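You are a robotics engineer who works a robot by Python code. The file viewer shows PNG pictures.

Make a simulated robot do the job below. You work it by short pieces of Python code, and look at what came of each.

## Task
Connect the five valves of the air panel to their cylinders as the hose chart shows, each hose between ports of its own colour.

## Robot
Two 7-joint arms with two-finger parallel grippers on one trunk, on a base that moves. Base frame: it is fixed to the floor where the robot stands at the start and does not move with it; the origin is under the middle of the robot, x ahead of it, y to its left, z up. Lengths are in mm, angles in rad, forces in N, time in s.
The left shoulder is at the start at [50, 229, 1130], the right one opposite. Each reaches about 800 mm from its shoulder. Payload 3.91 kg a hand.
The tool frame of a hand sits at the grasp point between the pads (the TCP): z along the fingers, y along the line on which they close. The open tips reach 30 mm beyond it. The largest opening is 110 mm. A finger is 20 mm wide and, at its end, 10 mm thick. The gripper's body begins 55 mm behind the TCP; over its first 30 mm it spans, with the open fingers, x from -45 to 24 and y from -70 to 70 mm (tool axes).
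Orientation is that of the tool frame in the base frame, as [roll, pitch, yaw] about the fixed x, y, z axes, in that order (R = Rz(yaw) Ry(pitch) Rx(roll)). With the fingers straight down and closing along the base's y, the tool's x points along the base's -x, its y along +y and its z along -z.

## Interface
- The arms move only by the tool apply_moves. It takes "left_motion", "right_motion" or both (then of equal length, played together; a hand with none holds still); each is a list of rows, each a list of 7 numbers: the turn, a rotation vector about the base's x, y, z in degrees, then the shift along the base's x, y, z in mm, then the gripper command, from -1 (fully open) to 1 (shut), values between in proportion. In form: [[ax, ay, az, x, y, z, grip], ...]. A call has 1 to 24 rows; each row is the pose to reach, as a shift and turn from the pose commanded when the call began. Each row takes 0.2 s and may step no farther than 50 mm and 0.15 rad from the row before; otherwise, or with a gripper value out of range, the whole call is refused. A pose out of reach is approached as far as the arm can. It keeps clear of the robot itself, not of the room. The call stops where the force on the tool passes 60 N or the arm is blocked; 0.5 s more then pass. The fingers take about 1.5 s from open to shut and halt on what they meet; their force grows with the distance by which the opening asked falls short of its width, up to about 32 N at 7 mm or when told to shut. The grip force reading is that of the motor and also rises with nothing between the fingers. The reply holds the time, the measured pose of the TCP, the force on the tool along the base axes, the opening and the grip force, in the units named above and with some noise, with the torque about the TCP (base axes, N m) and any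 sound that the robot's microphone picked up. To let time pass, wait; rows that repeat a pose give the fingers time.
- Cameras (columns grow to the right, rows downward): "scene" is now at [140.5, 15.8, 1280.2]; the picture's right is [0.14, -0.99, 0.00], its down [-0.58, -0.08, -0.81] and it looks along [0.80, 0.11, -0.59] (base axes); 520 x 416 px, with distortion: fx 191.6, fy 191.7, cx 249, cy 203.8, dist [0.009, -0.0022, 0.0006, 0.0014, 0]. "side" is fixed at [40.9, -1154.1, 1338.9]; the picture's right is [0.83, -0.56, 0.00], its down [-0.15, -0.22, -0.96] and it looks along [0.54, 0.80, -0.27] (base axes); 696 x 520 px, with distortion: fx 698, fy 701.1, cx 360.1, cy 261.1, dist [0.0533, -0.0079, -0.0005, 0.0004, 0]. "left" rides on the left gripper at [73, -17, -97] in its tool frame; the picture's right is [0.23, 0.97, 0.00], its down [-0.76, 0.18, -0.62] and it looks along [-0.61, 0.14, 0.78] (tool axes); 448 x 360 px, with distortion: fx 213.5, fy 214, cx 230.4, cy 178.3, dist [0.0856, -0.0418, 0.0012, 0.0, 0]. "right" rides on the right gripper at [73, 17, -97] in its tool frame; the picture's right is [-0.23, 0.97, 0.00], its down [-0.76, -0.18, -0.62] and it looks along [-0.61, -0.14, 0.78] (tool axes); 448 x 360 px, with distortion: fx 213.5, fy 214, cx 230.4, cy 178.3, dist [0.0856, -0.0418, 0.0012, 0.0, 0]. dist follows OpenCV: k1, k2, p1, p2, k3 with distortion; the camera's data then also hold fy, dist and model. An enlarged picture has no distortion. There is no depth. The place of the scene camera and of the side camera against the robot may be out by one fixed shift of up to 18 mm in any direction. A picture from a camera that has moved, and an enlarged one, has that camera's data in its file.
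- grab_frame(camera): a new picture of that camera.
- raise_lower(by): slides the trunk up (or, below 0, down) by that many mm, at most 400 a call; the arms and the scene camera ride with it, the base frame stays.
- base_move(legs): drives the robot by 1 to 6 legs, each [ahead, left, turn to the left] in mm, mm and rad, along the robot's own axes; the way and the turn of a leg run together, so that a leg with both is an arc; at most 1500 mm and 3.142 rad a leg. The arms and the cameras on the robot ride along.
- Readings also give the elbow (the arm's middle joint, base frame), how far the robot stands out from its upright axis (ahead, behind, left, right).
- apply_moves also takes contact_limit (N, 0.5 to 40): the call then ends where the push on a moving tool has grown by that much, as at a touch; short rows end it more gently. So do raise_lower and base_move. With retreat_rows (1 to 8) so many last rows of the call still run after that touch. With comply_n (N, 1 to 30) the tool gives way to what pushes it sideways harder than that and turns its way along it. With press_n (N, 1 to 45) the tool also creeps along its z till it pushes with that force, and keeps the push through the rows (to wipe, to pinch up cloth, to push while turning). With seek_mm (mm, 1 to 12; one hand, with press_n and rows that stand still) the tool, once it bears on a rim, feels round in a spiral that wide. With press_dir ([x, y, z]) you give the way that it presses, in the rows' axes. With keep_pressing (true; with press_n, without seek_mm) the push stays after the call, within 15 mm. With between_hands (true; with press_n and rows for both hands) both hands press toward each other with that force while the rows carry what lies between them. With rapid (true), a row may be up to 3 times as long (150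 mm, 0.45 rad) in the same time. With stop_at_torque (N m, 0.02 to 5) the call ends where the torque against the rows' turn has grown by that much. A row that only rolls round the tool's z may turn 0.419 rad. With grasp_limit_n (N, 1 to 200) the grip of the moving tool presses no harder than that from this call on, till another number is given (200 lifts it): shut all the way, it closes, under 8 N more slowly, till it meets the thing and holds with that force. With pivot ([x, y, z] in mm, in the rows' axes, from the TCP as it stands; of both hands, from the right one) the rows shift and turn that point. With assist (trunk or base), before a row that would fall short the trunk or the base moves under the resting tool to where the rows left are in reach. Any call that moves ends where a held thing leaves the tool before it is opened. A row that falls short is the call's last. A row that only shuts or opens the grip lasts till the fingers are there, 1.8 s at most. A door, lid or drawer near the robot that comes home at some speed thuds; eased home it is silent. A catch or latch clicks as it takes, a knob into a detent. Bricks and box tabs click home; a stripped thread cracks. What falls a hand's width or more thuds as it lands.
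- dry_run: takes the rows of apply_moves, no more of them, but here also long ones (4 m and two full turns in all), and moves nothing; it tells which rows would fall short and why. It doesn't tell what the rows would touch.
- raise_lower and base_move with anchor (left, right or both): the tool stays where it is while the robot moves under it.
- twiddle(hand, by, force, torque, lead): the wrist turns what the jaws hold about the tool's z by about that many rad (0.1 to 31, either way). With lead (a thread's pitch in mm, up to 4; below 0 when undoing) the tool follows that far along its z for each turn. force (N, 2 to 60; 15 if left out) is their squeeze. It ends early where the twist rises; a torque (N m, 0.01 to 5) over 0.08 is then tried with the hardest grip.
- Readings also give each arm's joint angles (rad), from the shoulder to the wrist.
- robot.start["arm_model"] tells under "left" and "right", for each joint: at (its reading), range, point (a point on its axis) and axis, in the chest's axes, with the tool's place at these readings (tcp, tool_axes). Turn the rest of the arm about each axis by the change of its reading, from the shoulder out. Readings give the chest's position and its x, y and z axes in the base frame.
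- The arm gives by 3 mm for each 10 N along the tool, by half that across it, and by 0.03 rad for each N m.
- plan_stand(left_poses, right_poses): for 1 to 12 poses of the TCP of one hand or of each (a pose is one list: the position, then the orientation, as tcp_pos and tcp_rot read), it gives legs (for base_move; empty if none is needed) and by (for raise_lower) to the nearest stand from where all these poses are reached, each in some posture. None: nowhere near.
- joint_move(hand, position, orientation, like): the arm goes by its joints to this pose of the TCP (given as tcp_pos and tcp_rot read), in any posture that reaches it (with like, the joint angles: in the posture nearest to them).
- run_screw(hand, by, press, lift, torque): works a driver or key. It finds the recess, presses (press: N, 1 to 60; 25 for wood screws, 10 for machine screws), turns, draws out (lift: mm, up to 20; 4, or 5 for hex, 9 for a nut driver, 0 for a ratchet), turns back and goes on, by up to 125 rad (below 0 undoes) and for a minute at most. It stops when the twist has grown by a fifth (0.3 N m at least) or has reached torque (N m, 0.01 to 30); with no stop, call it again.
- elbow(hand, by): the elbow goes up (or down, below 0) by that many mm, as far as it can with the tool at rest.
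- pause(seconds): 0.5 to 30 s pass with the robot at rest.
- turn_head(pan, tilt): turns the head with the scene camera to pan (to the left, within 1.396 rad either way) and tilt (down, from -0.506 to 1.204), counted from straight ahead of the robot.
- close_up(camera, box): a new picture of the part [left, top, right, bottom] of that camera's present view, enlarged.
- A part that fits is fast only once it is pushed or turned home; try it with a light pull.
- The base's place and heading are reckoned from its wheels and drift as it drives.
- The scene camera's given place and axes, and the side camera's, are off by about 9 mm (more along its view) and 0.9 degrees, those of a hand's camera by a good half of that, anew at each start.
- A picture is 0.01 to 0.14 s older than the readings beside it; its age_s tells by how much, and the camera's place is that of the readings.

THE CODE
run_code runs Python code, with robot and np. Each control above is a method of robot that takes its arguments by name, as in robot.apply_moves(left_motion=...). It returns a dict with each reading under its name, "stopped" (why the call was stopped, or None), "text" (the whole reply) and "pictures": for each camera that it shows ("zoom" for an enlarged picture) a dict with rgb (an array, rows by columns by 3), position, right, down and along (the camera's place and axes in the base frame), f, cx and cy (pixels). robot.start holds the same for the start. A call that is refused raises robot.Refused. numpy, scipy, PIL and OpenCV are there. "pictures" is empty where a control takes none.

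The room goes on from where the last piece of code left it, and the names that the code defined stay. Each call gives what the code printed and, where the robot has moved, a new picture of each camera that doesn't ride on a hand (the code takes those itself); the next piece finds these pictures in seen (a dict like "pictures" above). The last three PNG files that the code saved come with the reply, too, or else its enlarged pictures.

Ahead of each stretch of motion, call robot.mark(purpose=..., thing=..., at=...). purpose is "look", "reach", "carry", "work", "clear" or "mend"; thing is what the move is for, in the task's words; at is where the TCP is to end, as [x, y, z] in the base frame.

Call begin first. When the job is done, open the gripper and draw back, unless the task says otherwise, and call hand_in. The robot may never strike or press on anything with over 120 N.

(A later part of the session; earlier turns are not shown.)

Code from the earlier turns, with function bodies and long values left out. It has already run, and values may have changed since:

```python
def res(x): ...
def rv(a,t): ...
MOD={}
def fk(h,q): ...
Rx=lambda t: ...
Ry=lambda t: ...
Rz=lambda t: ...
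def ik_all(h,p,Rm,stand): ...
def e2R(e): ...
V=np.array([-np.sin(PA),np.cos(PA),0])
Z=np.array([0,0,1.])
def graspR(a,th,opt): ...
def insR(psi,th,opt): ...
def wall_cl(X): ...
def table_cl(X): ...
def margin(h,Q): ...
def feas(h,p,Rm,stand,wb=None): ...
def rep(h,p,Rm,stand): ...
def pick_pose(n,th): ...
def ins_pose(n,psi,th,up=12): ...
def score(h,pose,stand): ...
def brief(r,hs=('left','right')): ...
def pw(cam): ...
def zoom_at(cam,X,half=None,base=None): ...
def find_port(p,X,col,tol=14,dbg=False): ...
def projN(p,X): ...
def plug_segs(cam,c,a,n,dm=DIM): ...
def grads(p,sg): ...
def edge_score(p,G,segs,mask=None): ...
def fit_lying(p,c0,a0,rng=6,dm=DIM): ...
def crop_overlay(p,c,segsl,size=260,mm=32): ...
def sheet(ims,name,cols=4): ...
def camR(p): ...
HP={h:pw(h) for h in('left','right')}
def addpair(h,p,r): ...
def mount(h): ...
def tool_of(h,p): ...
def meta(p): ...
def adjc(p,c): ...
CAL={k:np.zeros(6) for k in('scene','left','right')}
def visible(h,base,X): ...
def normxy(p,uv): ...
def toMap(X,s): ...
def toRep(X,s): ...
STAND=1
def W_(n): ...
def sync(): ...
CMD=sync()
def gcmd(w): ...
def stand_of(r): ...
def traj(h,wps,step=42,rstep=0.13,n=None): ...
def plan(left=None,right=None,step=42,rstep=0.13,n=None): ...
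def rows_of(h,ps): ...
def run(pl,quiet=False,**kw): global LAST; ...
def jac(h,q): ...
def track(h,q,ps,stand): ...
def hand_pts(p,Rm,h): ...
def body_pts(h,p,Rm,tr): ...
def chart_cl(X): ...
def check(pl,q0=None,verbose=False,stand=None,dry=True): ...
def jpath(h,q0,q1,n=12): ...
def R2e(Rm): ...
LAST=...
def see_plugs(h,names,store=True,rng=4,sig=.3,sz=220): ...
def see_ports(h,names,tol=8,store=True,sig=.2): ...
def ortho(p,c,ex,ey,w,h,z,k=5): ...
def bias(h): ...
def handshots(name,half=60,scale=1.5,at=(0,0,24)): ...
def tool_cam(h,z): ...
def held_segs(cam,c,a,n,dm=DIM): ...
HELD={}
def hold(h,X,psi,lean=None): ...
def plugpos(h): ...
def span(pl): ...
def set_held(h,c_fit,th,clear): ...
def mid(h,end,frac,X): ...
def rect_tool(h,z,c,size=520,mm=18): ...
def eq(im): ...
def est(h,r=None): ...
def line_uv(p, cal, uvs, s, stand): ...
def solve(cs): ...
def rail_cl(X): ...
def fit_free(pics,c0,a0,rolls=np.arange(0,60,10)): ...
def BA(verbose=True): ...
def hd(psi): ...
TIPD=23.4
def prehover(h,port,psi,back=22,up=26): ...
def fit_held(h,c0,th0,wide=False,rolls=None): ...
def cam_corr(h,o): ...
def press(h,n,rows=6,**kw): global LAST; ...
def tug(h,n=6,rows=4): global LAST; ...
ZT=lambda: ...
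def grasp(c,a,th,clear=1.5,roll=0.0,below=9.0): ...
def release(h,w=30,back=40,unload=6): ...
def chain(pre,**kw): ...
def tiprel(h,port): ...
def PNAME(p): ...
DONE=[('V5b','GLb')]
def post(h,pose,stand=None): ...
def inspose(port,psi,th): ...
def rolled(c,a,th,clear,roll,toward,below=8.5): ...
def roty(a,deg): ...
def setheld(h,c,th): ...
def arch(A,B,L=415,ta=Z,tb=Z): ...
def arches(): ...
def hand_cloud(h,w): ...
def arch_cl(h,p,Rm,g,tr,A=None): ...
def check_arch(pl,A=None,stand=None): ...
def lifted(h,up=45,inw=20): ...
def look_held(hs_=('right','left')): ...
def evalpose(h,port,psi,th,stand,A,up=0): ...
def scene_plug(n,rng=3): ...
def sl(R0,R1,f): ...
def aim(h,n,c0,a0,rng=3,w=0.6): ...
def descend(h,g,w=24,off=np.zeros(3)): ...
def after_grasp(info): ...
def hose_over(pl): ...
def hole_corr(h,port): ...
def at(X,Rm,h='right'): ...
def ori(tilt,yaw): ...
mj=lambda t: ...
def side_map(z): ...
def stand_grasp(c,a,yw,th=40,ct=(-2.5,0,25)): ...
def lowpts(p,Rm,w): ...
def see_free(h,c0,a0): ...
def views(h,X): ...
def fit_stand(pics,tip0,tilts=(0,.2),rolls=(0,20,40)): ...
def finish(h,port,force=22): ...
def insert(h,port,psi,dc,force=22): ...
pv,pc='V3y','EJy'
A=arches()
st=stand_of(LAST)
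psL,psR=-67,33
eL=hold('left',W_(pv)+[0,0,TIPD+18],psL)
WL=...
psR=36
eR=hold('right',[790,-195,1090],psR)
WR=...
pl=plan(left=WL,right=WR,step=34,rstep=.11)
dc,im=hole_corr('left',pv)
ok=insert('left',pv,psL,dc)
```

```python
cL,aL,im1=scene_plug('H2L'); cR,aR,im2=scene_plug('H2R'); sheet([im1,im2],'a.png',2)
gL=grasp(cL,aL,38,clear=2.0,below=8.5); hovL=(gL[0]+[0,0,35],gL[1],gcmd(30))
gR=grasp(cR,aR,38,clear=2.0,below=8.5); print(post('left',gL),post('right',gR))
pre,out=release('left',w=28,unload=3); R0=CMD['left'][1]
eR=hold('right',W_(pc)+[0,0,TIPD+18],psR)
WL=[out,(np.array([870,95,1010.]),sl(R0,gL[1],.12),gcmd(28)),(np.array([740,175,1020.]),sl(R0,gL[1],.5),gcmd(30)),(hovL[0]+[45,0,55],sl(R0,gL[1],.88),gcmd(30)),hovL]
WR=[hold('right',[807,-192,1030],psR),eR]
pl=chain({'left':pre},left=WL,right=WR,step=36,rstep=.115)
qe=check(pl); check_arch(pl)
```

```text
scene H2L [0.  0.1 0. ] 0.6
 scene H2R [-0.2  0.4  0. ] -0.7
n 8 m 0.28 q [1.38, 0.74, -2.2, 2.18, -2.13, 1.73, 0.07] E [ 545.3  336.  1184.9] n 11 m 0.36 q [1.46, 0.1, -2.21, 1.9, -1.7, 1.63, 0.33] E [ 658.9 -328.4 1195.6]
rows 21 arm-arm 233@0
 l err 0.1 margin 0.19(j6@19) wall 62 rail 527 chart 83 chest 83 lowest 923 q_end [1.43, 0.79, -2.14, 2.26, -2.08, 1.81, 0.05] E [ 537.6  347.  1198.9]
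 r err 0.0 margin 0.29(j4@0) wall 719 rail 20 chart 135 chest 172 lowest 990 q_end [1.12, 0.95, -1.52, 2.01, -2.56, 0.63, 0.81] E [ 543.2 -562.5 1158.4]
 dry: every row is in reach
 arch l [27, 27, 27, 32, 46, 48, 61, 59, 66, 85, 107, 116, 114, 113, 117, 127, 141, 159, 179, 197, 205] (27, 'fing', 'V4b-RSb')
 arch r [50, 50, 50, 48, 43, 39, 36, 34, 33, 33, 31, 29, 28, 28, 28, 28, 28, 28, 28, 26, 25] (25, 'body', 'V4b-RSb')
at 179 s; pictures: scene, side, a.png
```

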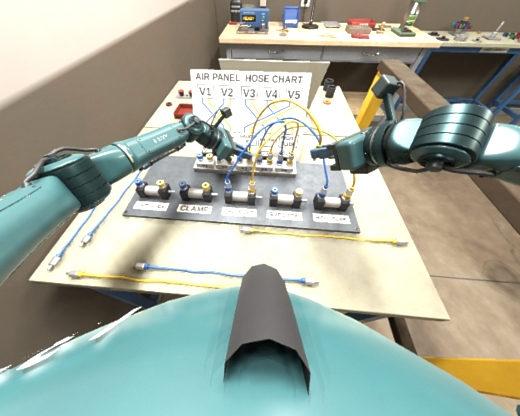

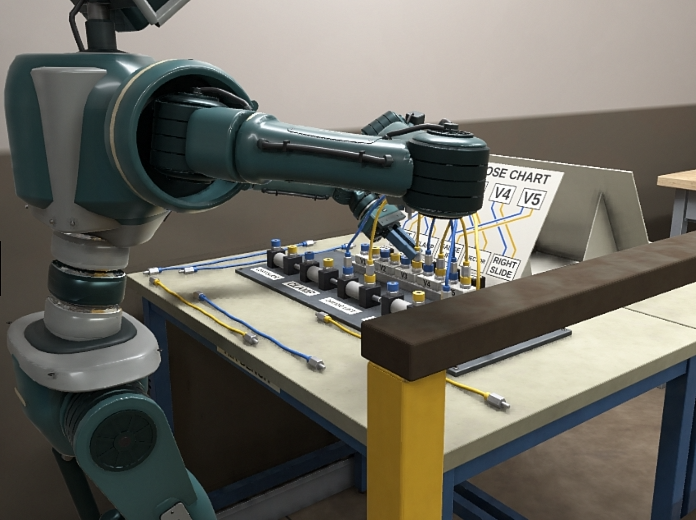

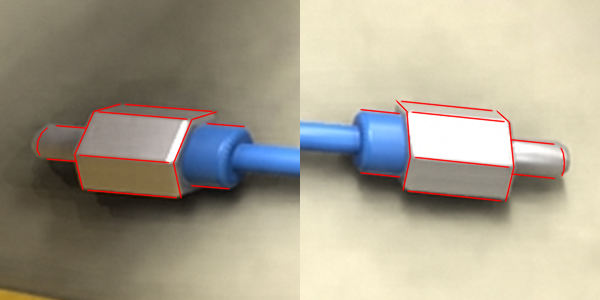

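```python
def try_r(pc,psis,via,q0=None):
    for psi in psis:
        pl2=plan(right=[hold('right',via,psi),hold('right',W_(pc)+[0,0,TIPD+18],psi),hold('right',W_(pc)+[0,0,9],psi)],step=20)
        print(psi); check(pl2,dry=False,q0=q0); check_arch(pl2)
try_r(pc,(36,40,44),[807,-192,1030])
Q,E=feas('right',*CMD['right'],stand_of(LAST),1); print(np.c_[Q,E].round(2).tolist()[:40:2])
```

```text
36
rows 10 arm-arm 195@9
 r err 0.0 margin 0.22(j5@9) wall 719 rail 2 chart 135 chest 174 lowest 958 q_end [1.03, 0.92, -1.5, 1.95, -2.65, 0.59, 0.82] E [ 539.6 -557.3 1138.8]
 arch r [45, 36, 33, 30, 28, 27, 27, 22, 16, 15] (15, 'body', 'V4b-RSb')
40
rows 10 arm-arm 195@9
 r err 0.0 margin 0.30(j4@0) wall 719 rail 10 chart 135 chest 175 lowest 958 q_end [1.07, 0.94, -1.54, 1.92, -2.54, 0.51, 0.7] E [ 541.  -559.9 1147.4]
 arch r [45, 36, 33, 28, 26, 25, 25, 19, 13, 11] (11, 'body', 'V4b-RSb')
44
rows 10 arm-arm 195@9
 r err 0.0 margin 0.31(j4@0) wall 720 rail 15 chart 135 chest 177 lowest 958 q_end [1.1, 0.95, -1.57, 1.89, -2.38, 0.44, 0.53] E [ 542.  -561.6 1153.4]
 arch r [45, 35, 33, 27, 25, 23, 22, 16, 9, 7] (7, 'body', 'V4b-RSb')
[[2.31, 0.79, -2.51, 2.23, -2.56, 0.41, 1.5, 541.34, -534.37, 1382.84], [2.16, 0.91, -2.32, 2.23, -2.38, 0.51, 1.22, 541.15, -557.2, 1342.78], [1.94, 1.0, -2.06, 2.23, -2.28, 0.63, 1.02, 540.14, -572.76, 1299.39], [1.66, 1.05, -1.73, 2.23, -2.23, 0.75, 0.86, 538.32, -580.59, 1253.98], [1.35, 1.05, -1.38, 2.23, -2.22, 0.88, 0.73, 535.75, -580.44, 1207.94], [1.07, 0.99, -1.06, 2.23, -2.22, 1.0, 0.61, 532.52, -572.31, 1162.67], [0.53, 0.51, -0.34, 2.23, -2.37, 1.49, 0.17, 515.11, -468.44, 1015.52], [0.48, 0.36, -0.24, 2.23, -2.44, 1.59, 0.05, 510.3, -428.59, 992.83], [0.45, 0.21, -0.15, 2.23, -2.52, 1.69, -0.07, 505.6, -385.38, 977.44], [0.44, 0.06, -0.06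, 2.23, -2.62, 1.78, -0.21, 501.14, -340.12, 969.82], [0.43, -0.1, 0.02, 2.23, -2.72, 1.85, -0.35, 497.07, -294.19, 970.19], [-0.83, 2.35, 0.63, 2.23, -2.56, 0.41, 1.5, 541.34, -534.37, 1382.84], [-0.98, 2.23, 0.83, 2.23, -2.38, 0.51, 1.22, 541.15, -557.2, 1342.78]]
at 179 s; pictures: none, as the robot has not moved
```

```python
robot.mark(purpose='carry',thing='yellow hose to EJECTOR, elbow clear of the rail; left hand to the next blue hose',at=eR[0].round().tolist())
r=robot.elbow(hand='right',by=50); LAST=r; act=sync(); brief(r); print(act['right'][0]-CMD['right'][0], act['left'][0]-CMD['left'][0])
try_r(pc,(36,),[807,-192,1030])
```

```text
t 180.3 stopped: None | base [288.7, -108.3, 0.06] chest [288.5, -108.3, 1243.2]
  l [940.4, 1.0, 955.3] F [3.4, -1.0, -5.8] w 16.7 g 31.3 q [1.15, 0.36, -1.28, 0.83, -1.15, 0.81, -1.12] E [592.4, 232.4, 1128.4]
  r [773.8, -210.4, 1109.5] F [-0.3, -0.4, -0.5] w 17.2 g 32.3 q [1.71, 1.04, -1.79, 2.22, -2.24, 0.72, 0.87] E [536.1, -581.0, 1263.7]
[ 1.7 -1.7  0.5] [-0.1  0.4  0.4]
36
rows 10 arm-arm 195@9
 r err 0.1 margin 0.15(j5@9) wall 719 rail 21 chart 135 chest 173 lowest 958 q_end [1.15, 0.92, -1.65, 1.95, -2.71, 0.55, 0.96] E [ 551.  -557.1 1159. ]
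 arch r [45, 36, 33, 30, 28, 27, 27, 22, 16, 15] (15, 'body', 'V4b-RSb')
at 180 s; pictures: scene, side
```

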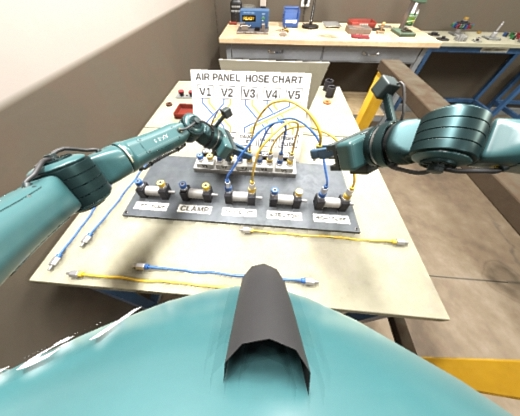

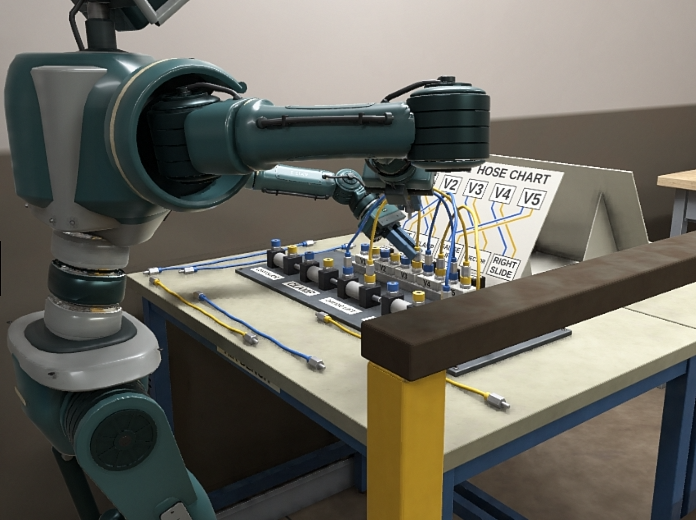

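```python
psR=40; try_r(pc,(40,),[807,-192,1030])
eR=hold('right',W_(pc)+[0,0,TIPD+18],psR); WR=[hold('right',[807,-192,1030],psR),eR]
pl=chain({'left':pre},left=WL,right=WR,step=36,rstep=.115)
r=run(pl); CMD['left']=est('left')
E=np.array(r['right_elbow']); print('rail',rail_cl(toMap(E,STAND))-65)
o=look_held(('right',)); dc,im=hole_corr('right',pc); sheet([im],'b.png',1)
```

```text
40
rows 10 arm-arm 195@9
 r err 0.0 margin 0.21(j5@9) wall 719 rail 37 chart 135 chest 175 lowest 958 q_end [1.25, 0.93, -1.76, 1.92, -2.65, 0.45, 0.91] E [ 556.1 -558.1 1175.5]
 arch r [45, 36, 33, 28, 26, 25, 25, 19, 13, 11] (11, 'body', 'V4b-RSb')
t 185.3 stopped: None | base [288.7, -108.3, 0.06] chest [287.6, -107.2, 1242.1]
  l [548.6, 196.7, 918.1] F [0.5, 0.0, 0.2] w 30.0 g 0.1 q [1.37, 0.83, -2.07, 2.27, -2.11, 1.86, 0.02] E [528.3, 351.7, 1189.4]
  r [801.1, -209.7, 985.3] F [-0.3, -0.4, -0.8] w 17.2 g 31.8 q [1.4, 0.95, -1.84, 1.97, -2.55, 0.46, 0.9] E [557.5, -563.0, 1204.1]
   ["left joints allow a turn about the tool's z of: [3.142, -2.967]", "right joints allow a turn about the tool's z of: [3.491, -4.363]"]
   err l [-0.3  1.6  1.5] [0.1, -0.11, 0.09]
   err r [ 0.3 -1.5 -0.2] [-0.14, 0.04, 0.39]
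rail 64.2859592343932
 held r c [-0.9 -0.2 30.4] tilt 37.2 yaw 0.3 roll 0.0 score 4.25 tip [-19.5  -0.1  44.6]
 hole corr [-0.1  1.7  0. ] score 5.47 reading corr [0.  1.3]
at 185 s; pictures: scene, side, a.png, b.png
```

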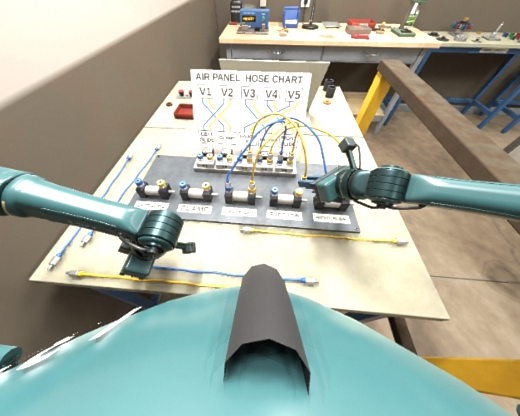

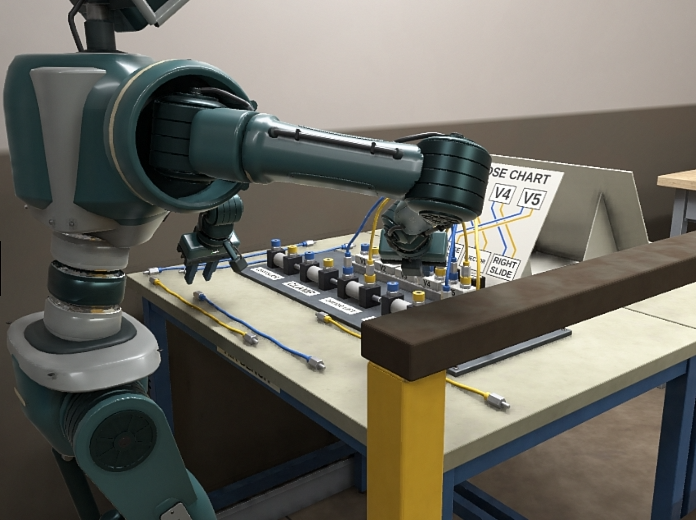

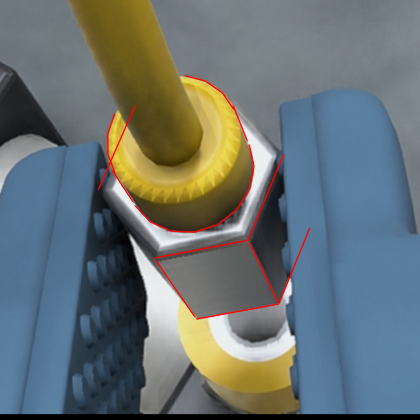

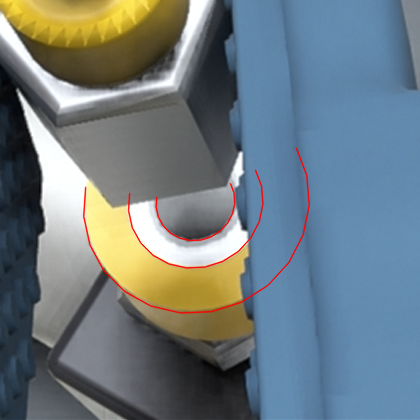

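```python
ok=insert('right',pc,psR,dc); print(ok)
if ok:
    DONE.append((pv,pc))
    hovR=(gR[0]+[0,0,35],gR[1],gcmd(28))
    pre,out=release('right',w=28,unload=3); R0=CMD['right'][1]
    WR=[out,(np.array([700,-255,1005.]),sl(R0,gR[1],.3),gcmd(28)),(hovR[0]+[30,-15,55],sl(R0,gR[1],.8),gcmd(28)),hovR]
    pl=chain({'right':pre},right=WR,step=36,rstep=.115); check(pl); check_arch(pl)
```

```text
t 187.2 stopped: stopped in row 6 (right hand): the force on the tool changed by as much as was asked; the commanded pose now lies on the row's line, as far along as the tool got | base [288.7, -108.3, 0.06] chest [287.9, -107.3, 1242.0]
  r [801.3, -206.1, 961.4] F [-0.4, 0.2, -2.9] w 17.2 g 31.8 q [1.31, 0.93, -1.8, 1.93, -2.63, 0.44, 0.92] E [558.8, -559.5, 1182.6]
   ["right joints allow a turn about the tool's z of: [3.665, -4.189]", "stopped in row 6 (right hand): the force on the tool changed by as much as was asked; the commanded pose now lies on the row's line, as far along as the tool got"]
   err r [ 0.3 -0.6  3.8] [0.07, -0.06, 0.41]
 tip rel [-0.   1.9 -5.4]
t 188.8 stopped: None | base [288.7, -108.4, 0.06] chest [285.4, -108.0, 1242.2]
  r [801.8, -206.9, 952.7] F [-2.7, -5.0, 19.9] w 17.2 g 32.1 q [1.24, 0.93, -1.76, 1.91, -2.7, 0.42, 0.94] E [553.1, -557.3, 1174.1]
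   ["right joints allow a turn about the tool's z of: [3.665, -4.189]", 'heard: snap']
 tip rel [  1.8   1.8 -12.8]
t 189.8 stopped: None | base [288.8, -108.3, 0.06] chest [287.8, -106.8, 1244.0]
  r [802.4, -205.8, 954.1] F [0.7, 1.2, -7.5] w 17.2 g 32.1 q [1.28, 0.92, -1.78, 1.92, -2.64, 0.44, 0.91] E [555.6, -556.0, 1179.8]
   ["right joints allow a turn about the tool's z of: [3.665, -4.189]"]
   rose 1.2
 tip rel [  1.    1.7 -12.5]
True
rows 21 arm-arm 70@20
 r err 0.0 margin 0.20(j4@11) wall 567 rail 35 chart 135 chest 80 lowest 923 q_end [1.55, 0.11, -2.18, 1.97, -1.62, 1.65, 0.34] E [ 661.4 -330.9 1225.7]
 dry: every row is in reach
 arch r [7, 8, 8, 11, 22, 34, 46, 62, 78, 93, 108, 122, 131, 139, 144, 149, 156, 165, 174, 182, 185] (7, 'fing', 'V3y-EJy')
at 190 s; pictures: scene, side
```

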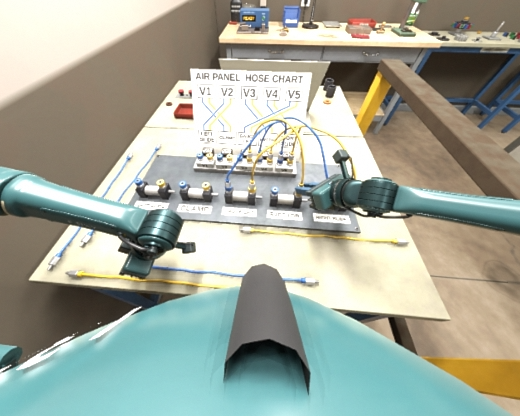

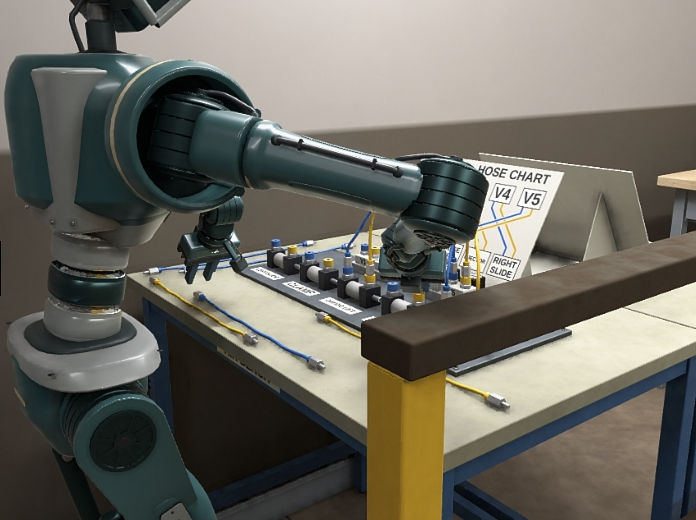

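```python
robot.mark(purpose='reach',thing='right plug of the next blue hose',at=gR[0].round().tolist())
r=run(pl); CMD['right']=est('right')
cL2,aL2,im1=aim('left','H2L',cL,aL); cR2,aR2,im2=aim('right','H2R',cR,aR); sheet([im1,im2],'a.png',2)
z=adjc(zoom_at('left',cL,half=80,base=adjc(HP['left'],CAL['left'])),CAL['left']); sheet([ortho(z,cL2,aL2,np.cross(Z,aL2),120,100,ZT()+3,5)],'b.png',1)
```

```text
t 194.5 stopped: None | base [288.7, -108.4, 0.06] chest [287.2, -106.4, 1242.7]
  r [573.9, -210.4, 917.3] F [0.1, -1.1, -0.1] w 27.7 g 0.1 q [1.59, 0.09, -2.2, 1.98, -1.59, 1.62, 0.35] E [660.8, -324.4, 1234.2]
   ["right joints allow a turn about the tool's z of: [2.618, -3.316]"]
   err r [-0.7  0.1  4. ] [-0.03, -0.23, -0.24]
 aim l H2L [ 1.  -0.5] yaw -0.5 z err 1.4
 aim r H2R [-0.1  0.7] yaw 1.2 z err 0.0
at 194 s; pictures: scene, side, a.png, b.png
```

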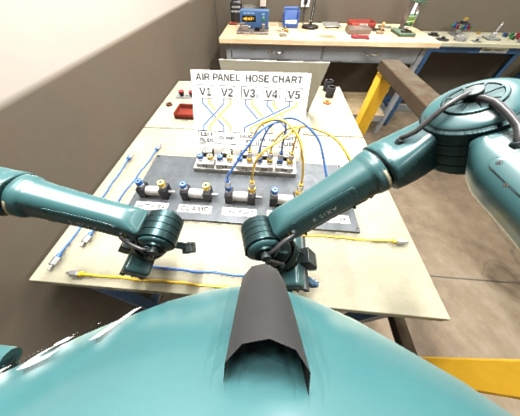

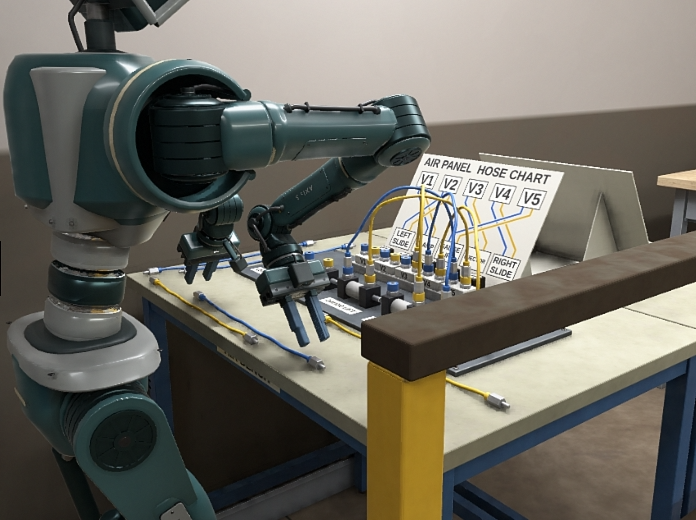

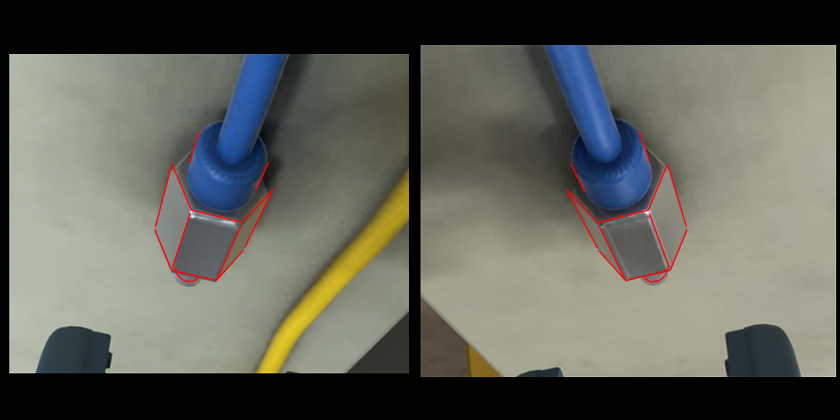

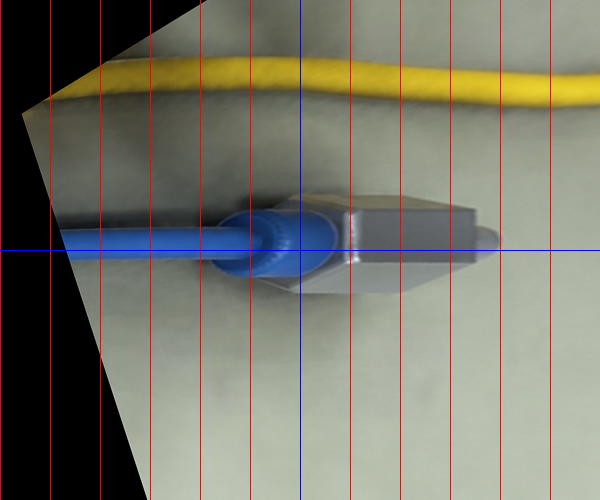

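```python
gL=grasp(cL2,aL2,38,clear=2.0,below=8.5); gR=grasp(cR2,aR2,38,clear=2.0,below=8.5)
robot.mark(purpose='reach',thing='both plugs of the blue hose',at=gR[0].round().tolist())
r=run({'left':descend('left',gL,25),'right':descend('right',gR,24)})
after_grasp({'left':(cL2,38),'right':(cR2,38)})
pv,pc='V3b','EJb'; A=arches(); st=stand_of(LAST)
for psi in(-63,-66,-69,-72):
    e=evalpose('left',pv,psi,37.7,st,A); print(psi,None if e is None else (e[0].round(2).tolist(),e[1],round(e[2])))
for psi in(25,30,35,40,45,50):
    e=evalpose('right',pc,psi,37.7,st,A); print(psi,None if e is None else (e[0].round(2).tolist(),e[1],round(e[2])))
```

```text
t 196.2 stopped: None | base [288.7, -108.4, 0.06] chest [287.2, -106.3, 1242.7]
  l [549.9, 194.9, 879.9] F [0.6, 0.1, 0.0] w 16.8 g 32.1 q [1.29, 0.78, -2.1, 2.17, -2.18, 1.79, 0.03] E [531.0, 343.8, 1168.8]
  r [575.0, -210.5, 881.2] F [-0.8, 0.4, -0.1] w 17.0 g 32.3 q [1.51, 0.06, -2.26, 1.91, -1.66, 1.57, 0.32] E [658.8, -318.5, 1211.6]
   ["left joints allow a turn about the tool's z of: [3.142, -3.142]", "right joints allow a turn about the tool's z of: [2.793, -3.316]"]
   err l [-0.4  0.5  1.3] [0.1, -0.03, 0.06]
   err r [ 1.1 -0.4  1.2] [0.25, 0.03, -0.1]
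 held l c [-0.3 -0.1 29.7] tilt 38.1 yaw -0.3 roll -1.0 score 3.08 tip [-18.7  -0.2  44.1]
  expected [ 0.4  0.  29.5] -> held [-0.6 -0.  30.1] far corner below centre 7.4 depth 6.4
 held r c [ 0.7 -0.1 29.6] tilt 37.9 yaw 0.3 roll 0.0 score 2.82 tip [-17.7   0.1  43.9]
  expected [ 0.4  0.  29.5] -> held [ 0.9 -0.  29.3] far corner below centre 9.0 depth 6.1
-63 ([1.26, 0.46, -1.58, 0.9, -0.85, 0.67, -1.15], (24, 'fing', 'V3y-EJy'), 84)
-66 ([1.27, 0.43, -1.58, 0.83, -0.79, 0.74, -1.25], (25, 'fing', 'V3y-EJy'), 83)
-69 ([1.27, 0.39, -1.58, 0.74, -0.73, 0.82, -1.34], (25, 'fing', 'V3y-EJy'), 83)
-72 ([1.28, 0.35, -1.59, 0.65, -0.69, 0.9, -1.42], (26, 'fing', 'V3y-EJy'), 83)
25 None
30 None
35 ([1.07, 0.7, -1.55, 1.91, -2.77, 0.75, 1.0], (12, 'body', 'V3y-EJy'), 209)
40 ([1.09, 0.73, -1.55, 1.88, -2.67, 0.66, 0.86], (7, 'body', 'V3y-EJy'), 209)
45 ([1.1, 0.74, -1.55, 1.85, -2.53, 0.57, 0.69], (3, 'body', 'V3y-EJy'), 209)
50 ([1.11, 0.76, -1.55, 1.82, -2.35, 0.5, 0.47], (0, 'body', 'V3y-EJy'), 208)
at 196 s; pictures: scene, side, a.png
```

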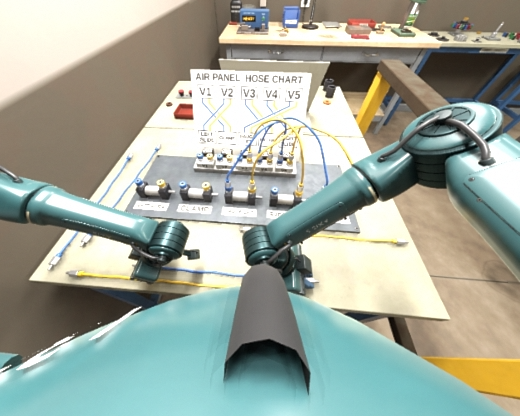

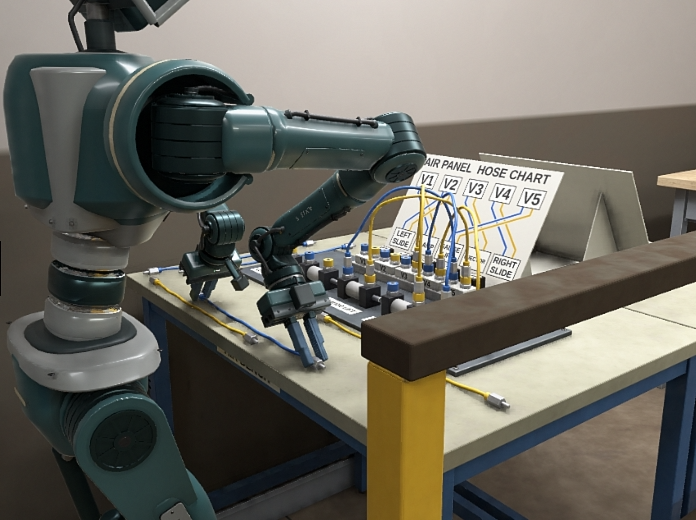

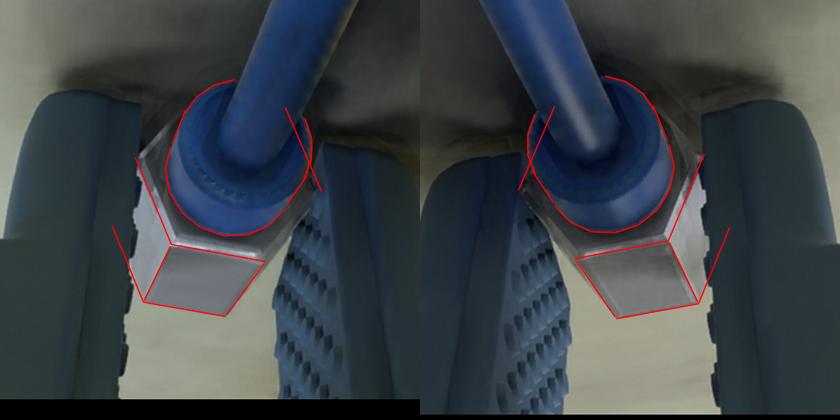

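```python
psL,psR=-66,42
eL=hold('left',W_(pv)+[0,0,TIPD+18],psL); eR=hold('right',[780,-125,1090],psR)
WL=[lifted('left',40,8),mid('left',eL,.3,[595,180,985]),mid('left',eL,.6,[705,160,1065]),mid('left',eL,.9,[840,145,1085]),hold('left',[920,115,1045],psL),hold('left',W_(pv)+V*35+[0,0,70],psL),eL]
WR=[lifted('right',40,8),mid('right',eR,.3,[610,-185,985]),mid('right',eR,.6,[675,-145,1080]),mid('right',eR,.85,[740,-115,1125]),hold('right',[770,-115,1120],psR),eR]
pl=plan(left=WL,right=WR,step=35,rstep=.112)
qe=check(pl); check_arch(pl); span(pl); hose_over(pl)
keep=dict(CMD); CMD['right']=eR[:2]; CMD['left']=eL[:2]
pl2=plan(right=[hold('right',[802,-120,1030],psR),hold('right',W_(pc)+[0,0,TIPD+18],psR),hold('right',W_(pc)+[0,0,9],psR)],step=20); check(pl2,dry=False,q0=qe); CMD.update(keep)
```

```text
rows 22 arm-arm 55@1
 l err 0.1 margin 0.13(j4@4) wall 40 rail 563 chart 100 chest 83 lowest 902 q_end [1.28, 0.47, -1.48, 0.91, -0.93, 0.78, -1.12] E [ 589.8  263.9 1162.4]
 r err 0.0 margin 0.27(j4@9) wall 559 rail 114 chart 135 chest 73 lowest 900 q_end [1.62, 0.85, -1.69, 2.18, -2.27, 0.78, 0.9] E [ 582.3 -538.9 1250.3]
 dry: every row is in reach
 arch l [205, 204, 200, 192, 185, 181, 179, 180, 184, 172, 158, 146, 134, 125, 122, 120, 120, 121, 92, 61, 34, 24] (24, 'fing', 'V3y-EJy')
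 arch r [186, 186, 187, 185, 181, 176, 171, 168, 166, 164, 156, 148, 140, 132, 124, 116, 106, 96, 87, 77, 59, 52] (52, 'fing', 'V3y-EJy')
 hose need [397, 384, 371, 360, 349, 340, 332, 325, 319, 315, 311, 310, 312, 316, 320, 324, 328, 331, 327, 322, 309, 302]
 hose above arches ['-', '-', '-', '-', '-', '-', '-', '-', '-', '-', '-', '-', '-', '-', '-', 200, 167, 137, 118, 97, 76, 63]
rows 10 arm-arm 168@7
 r err 0.0 margin 0.19(j5@9) wall 647 rail 35 chart 135 chest 165 lowest 956 q_end [1.19, 0.74, -1.68, 1.87, -2.67, 0.58, 0.93] E [ 586.6 -511.8 1150.4]
at 196 s; pictures: scene, side
```

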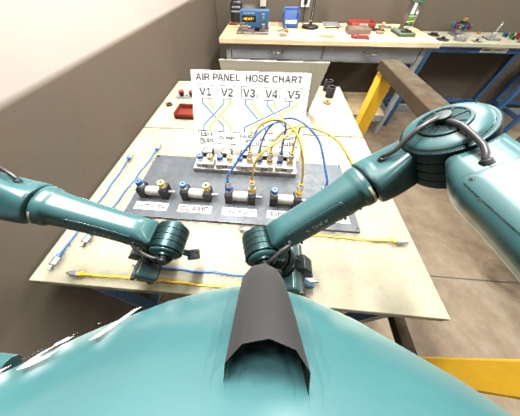

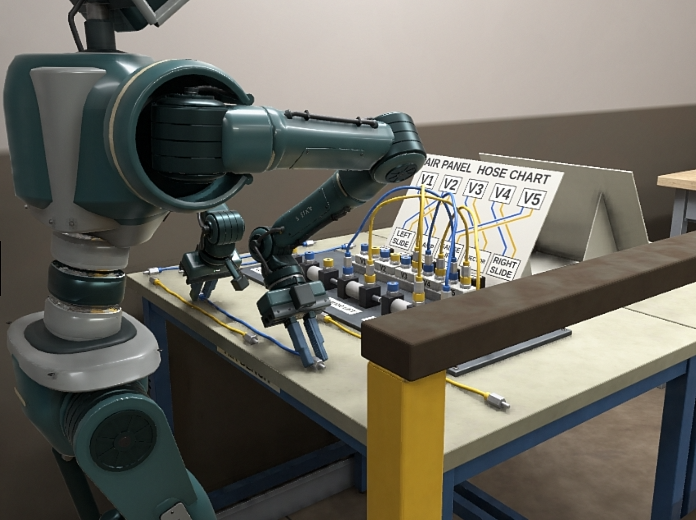

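```python
psR=41; eR=hold('right',[790,-122,1060],psR)
WR=[lifted('right',40,8),mid('right',eR,.3,[610,-185,980]),mid('right',eR,.6,[675,-145,1065]),mid('right',eR,.85,[740,-118,1105]),hold('right',[775,-118,1095],psR),eR]
pl=plan(left=WL,right=WR,step=35,rstep=.112)
check(pl,dry=False); check_arch(pl); span(pl); hose_over(pl)
robot.mark(purpose='carry',thing='blue hose to V3 and EJECTOR',at=eL[0].round().tolist())
r=run(pl)
o=look_held(); dc,im=hole_corr('left',pv); sheet([im],'b.png',1)
```

```text
rows 22 arm-arm 55@1
 l err 0.1 margin 0.13(j4@4) wall 40 rail 563 chart 100 chest 83 lowest 902 q_end [1.28, 0.47, -1.48, 0.91, -0.93, 0.78, -1.12] E [ 589.8  263.9 1162.4]
 r err 0.0 margin 0.27(j4@9) wall 559 rail 101 chart 135 chest 73 lowest 900 q_end [1.55, 0.82, -1.72, 2.13, -2.38, 0.76, 0.95] E [ 588.5 -531.6 1234.8]
 arch l [205, 204, 200, 192, 185, 181, 179, 180, 184, 172, 158, 146, 134, 125, 122, 120, 120, 121, 92, 61, 34, 24] (24, 'fing', 'V3y-EJy')
 arch r [186, 186, 187, 185, 181, 176, 171, 167, 164, 161, 154, 145, 136, 127, 118, 109, 99, 88, 76, 62, 46, 43] (43, 'fing', 'V3y-EJy')
 hose need [397, 384, 371, 359, 349, 340, 332, 325, 320, 315, 311, 310, 312, 316, 321, 323, 326, 326, 318, 308, 287, 277]
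 hose above arches ['-', '-', '-', '-', '-', '-', '-', '-', '-', '-', '-', '-', '-', '-', '-', 192, 150, 128, 106, 91, 71, 65]
t 201.1 stopped: None | base [288.7, -108.3, 0.06] chest [287.3, -106.8, 1248.5]
  l [938.5, 38.3, 983.8] F [-0.1, -0.5, 0.4] w 16.8 g 32.1 q [1.22, 0.46, -1.37, 0.89, -1.03, 0.82, -1.12] E [589.7, 261.2, 1155.8]
  r [772.9, -139.7, 1076.8] F [-0.1, 0.4, -0.4] w 17.0 g 31.9 q [1.52, 0.82, -1.71, 2.13, -2.41, 0.75, 0.95] E [588.0, -532.7, 1236.6]
   ["left joints allow a turn about the tool's z of: [1.92, -4.712]", "right joints allow a turn about the tool's z of: [3.316, -4.887]"]
   err l [-1.   1.  -0.5] [0.08, -0.05, -0.22]
   err r [-0.5 -1.2  1.9] [0.14, -0.11, 0.15]
 held r c [ 0.2 -0.2 30.5] tilt 37.0 yaw 0.6 roll 0.0 score 4.04 tip [-18.5   0.1  44.6]
 held l c [-1.1  0.1 30.8] tilt 36.8 yaw -0.5 roll -1.0 score 4.21 tip [-19.8  -0.1  44.8]
 hole corr [ 0.1 -1.   0. ] score 5.41 reading corr [ 0.4 -0.8]
at 201 s; pictures: scene, side, a.png, b.png
```

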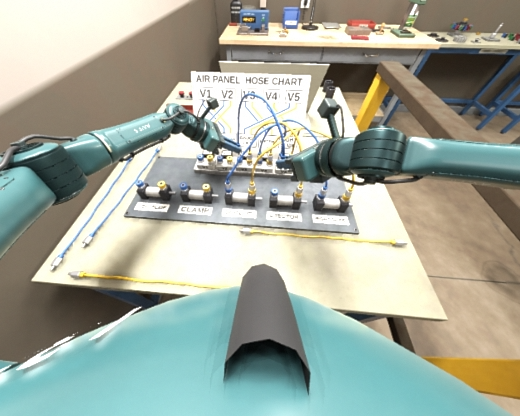

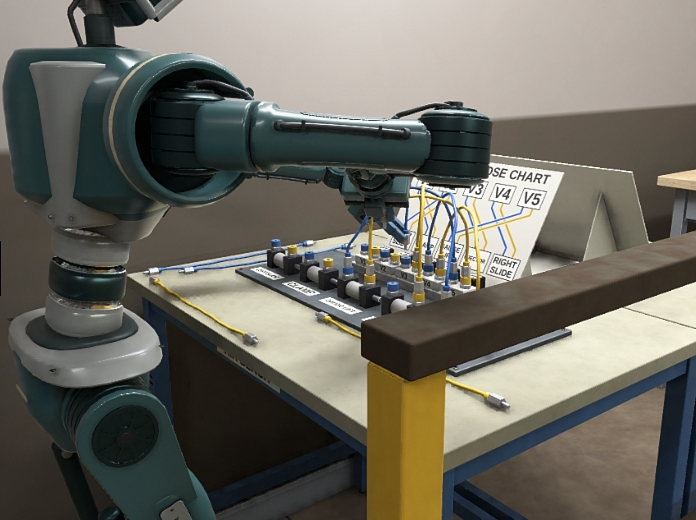

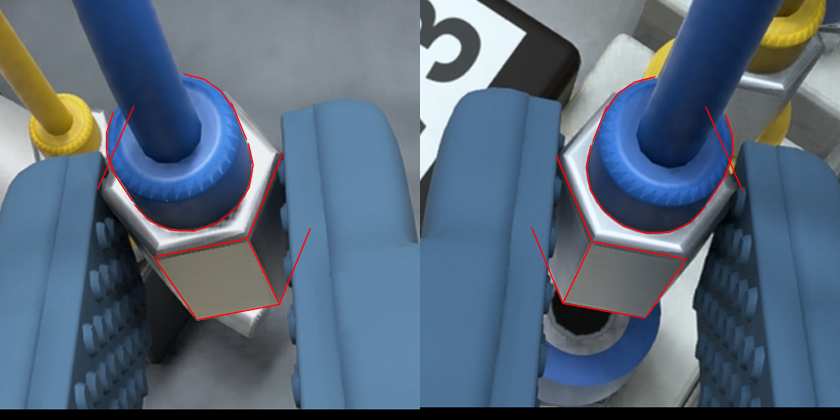

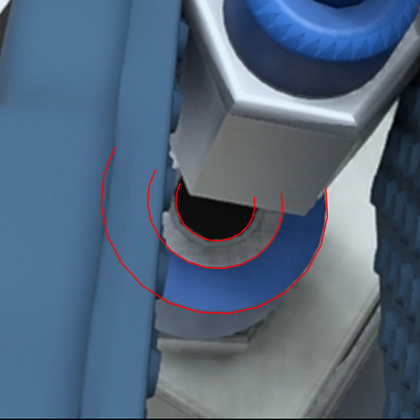

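```python
setheld('left',(-0.8,30.4),37.1); setheld('right',(0.6,29.9),37.3)
ok=insert('left',pv,psL,dc); print(ok)
```

```text
t 203.3 stopped: stopped in row 6 (left hand): the force on the tool changed by as much as was asked; the commanded pose now lies on the row's line, as far along as the tool got | base [288.7, -108.4, 0.06] chest [287.3, -106.9, 1248.5]
  l [937.5, 38.5, 963.0] F [-0.2, 0.9, -0.3] w 16.8 g 31.9 q [1.18, 0.43, -1.34, 0.83, -1.02, 0.82, -1.19] E [585.6, 250.4, 1142.7]
   ["left joints allow a turn about the tool's z of: [1.745, -4.712]", "stopped in row 6 (left hand): the force on the tool changed by as much as was asked; the commanded pose now lies on the row's line, as far along as the tool got"]
   err l [-0.4  0.4  5.1] [-0.14, -0.07, -0.27]
 tip rel [-0.5 -0.2 -3.9]
t 204.8 stopped: None | base [288.7, -108.4, 0.06] chest [286.4, -106.8, 1248.3]
  l [937.7, 37.7, 953.5] F [-4.3, 2.2, 17.4] w 17.2 g 31.9 q [1.15, 0.4, -1.31, 0.78, -0.99, 0.82, -1.26] E [584.2, 243.8, 1133.8]
   ["left joints allow a turn about the tool's z of: [1.745, -4.712]", 'heard: snap']
 tip rel [  0.3  -0.6 -12.5]
t 205.7 stopped: None | base [288.8, -108.4, 0.06] chest [287.6, -106.8, 1249.1]
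  l [938.3, 36.7, 953.3] F [1.9, -1.8, -7.5] w 17.1 g 32.3 q [1.16, 0.42, -1.34, 0.81, -1.02, 0.82, -1.21] E [586.1, 245.9, 1139.2]
   ["left joints allow a turn about the tool's z of: [1.745, -4.712]"]
   rose -0.7
 tip rel [  0.6  -0.9 -13.8]
True
at 206 s; pictures: scene, side
```

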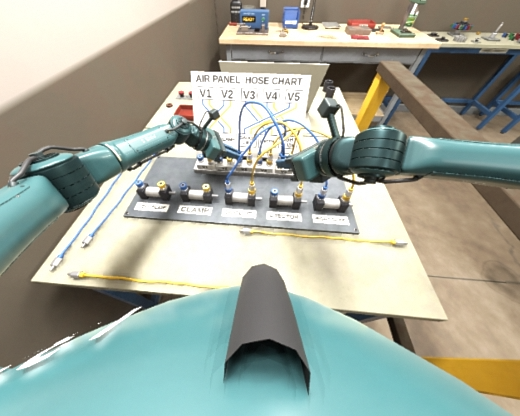

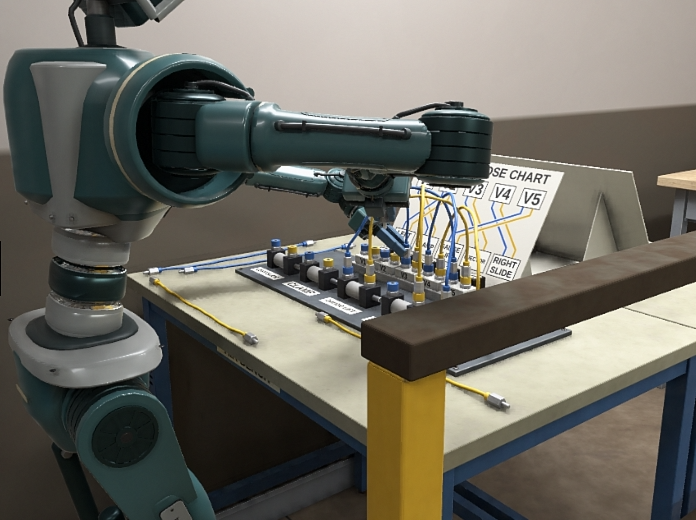

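```python
print({h:(MOD[h]['lo'].round(2).tolist(),MOD[h]['hi'].round(2).tolist()) for h in MOD})
print({k:v for k,v in LAST.items() if 'stands' in k})
def AR(pairs):
    A=arches(); A.update({a+'-'+b:arch(W_(a)+[0,0,31],W_(b)+[0,0,31]) for a,b in pairs}); return A
def best_head(h,port,psis,stand,A,th=38,wb=1):
    out=[]
    for psi in psis:
        p,Rm=inspose(port,psi,th); Q,E=feas(h,p,Rm,stand,wb)
        if len(Q)==0: continue
        k=(Q[:,2]<0.3)&(margin(h,Q).min(1)>.12)
        if not k.any(): continue
        Q=Q[k];E=E[k]; i=np.argmin(np.abs(Q[:,2]+1.6)); Wr=p-190*Rm[:,2]; cl=arch_cl(h,p,Rm,.5,(0,0,E[i],Wr),A)
        out.append((cl[0],psi,cl[1],cl[2],Q[i].round(1).tolist(),E[i].round().tolist()))
    return sorted(out,key=lambda t:-t[0])
import time; t0=time.time()
b0=[('V3b','EJb')]
for st_ in [(288,-107,.06,1245),(330,-107,.06,1245),(370,-107,.06,1245),(370,-60,.06,1245),(350,-60,.3,1245)]:
    print(st_)
    for port,prs,psis in(('LSy',b0,range(20,81,10)),('LSb',b0+[('V2y','LSy')],range(10,71,10)),('CLy',b0+[('V2y','LSy'),('V2b','LSb')],range(0,61,10)),('CLb',b0+[('V2y','LSy'),('V2b','LSb'),('V1y','CLy')],range(0,61,10))):
        o=best_head('right',port,psis,st_,AR(prs)); print('  ',port,o[0] if o else None,[t[1] for t in o])
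print(time.time()-t0)
```

```text
{'left': ([-1.15, -0.4, -2.57, 0.03, -2.86, -2.01, -3.0], [2.97, 2.57, 2.57, 2.51, 2.86, 2.01, 3.0]), 'right': ([-1.15, -0.4, -2.57, 0.03, -2.86, -2.01, -3.0], [2.97, 2.57, 2.57, 2.51, 2.86, 2.01, 3.0])}
{'stands out': [698.0, 295.0, 402.0, 504.0]}
(288, -107, 0.06, 1245)
   LSy None []
   LSb None []
   CLy (37, 10, 'fing', 'V5b-GLb', [1.3, -0.2, -1.9, 1.3, -2.7, 1.3, 1.7], [632.0, -229.0, 1161.0]) [10, 20, 30, 40, 50, 60]
   CLb (15, 30, 'body', 'V1y-CLy', [1.2, -0.3, -1.8, 1.1, -2.7, 0.9, 1.4], [620.0, -213.0, 1145.0]) [30, 40, 50, 60]
(330, -107, 0.06, 1245)
   LSy None []
   LSb None []
   CLy (37, 10, 'fing', 'V5b-GLb', [1.3, -0.2, -1.9, 1.4, -2.7, 1.4, 1.8], [675.0, -223.0, 1171.0]) [10, 20, 30, 50, 60]
   CLb (2, 40, 'body', 'V1y-CLy', [1.3, -0.2, -1.8, 1.3, -2.7, 0.9, 1.3], [673.0, -237.0, 1148.0]) [40, 50, 60]
(370, -107, 0.06, 1245)
   LSy (44, 70, 'fore', 'V5b-GLb', [1.1, -0.3, -1.6, 1.1, -2.3, 0.6, 0.3], [688.0, -215.0, 1111.0]) [70, 80]
   LSb None []
   CLy (37, 10, 'fing', 'V5b-GLb', [1.3, -0.3, -1.9, 1.5, -2.7, 1.5, 1.9], [711.0, -217.0, 1165.0]) [10, 20, 30, 60]
   CLb (2, 40, 'body', 'V1y-CLy', [1.3, -0.2, -1.9, 1.4, -2.7, 1.0, 1.5], [716.0, -226.0, 1172.0]) [40, 50, 60]
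(370, -60, 0.06, 1245)
   LSy (83, 50, 'fore', 'V5b-GLb', [1.2, -0.2, -1.8, 1.4, -2.7, 0.8, 1.2], [706.0, -190.0, 1129.0]) [50, 60, 70, 80]
   LSb None []
   CLy (40, 0, 'fing', 'V5b-GLb', [1.3, -0.2, -1.9, 1.6, -2.7, 1.6, 2.0], [714.0, -189.0, 1153.0]) [0, 10, 20, 30, 60]
   CLb (28, 20, 'body', 'V1y-CLy', [1.4, -0.3, -2.0, 1.5, -2.7, 1.3, 1.8], [713.0, -166.0, 1182.0]) [20, 30, 40, 60]
(350, -60, 0.3, 1245)
   LSy (97, 20, 'fore', 'V3b-EJb', [1.3, -0.2, -1.9, 1.4, -2.7, 1.4, 1.8], [716.0, -100.0, 1161.0]) [20, 30, 40, 50, 60, 70, 80]
   LSb (5, 40, 'body', 'V2y-LSy', [1.3, -0.3, -1.8, 1.2, -2.7, 1.0, 1.5], [705.0, -86.0, 1159.0]) [40, 50, 60, 70]
   CLy (40, 0, 'fing', 'V5b-GLb', [1.3, 0.0, -1.9, 1.7, -2.7, 1.7, 2.1], [751.0, -171.0, 1164.0]) [0, 10, 20, 60]
   CLb (40, 0, 'fing', 'V2y-LSy', [1.3, -0.2, -1.8, 1.4, -2.7, 1.7, 2.0], [719.0, -114.0, 1147.0]) [0, 10, 20, 30, 60]
0.7154693603515625
at 206 s; pictures: none, as the robot has not moved
```

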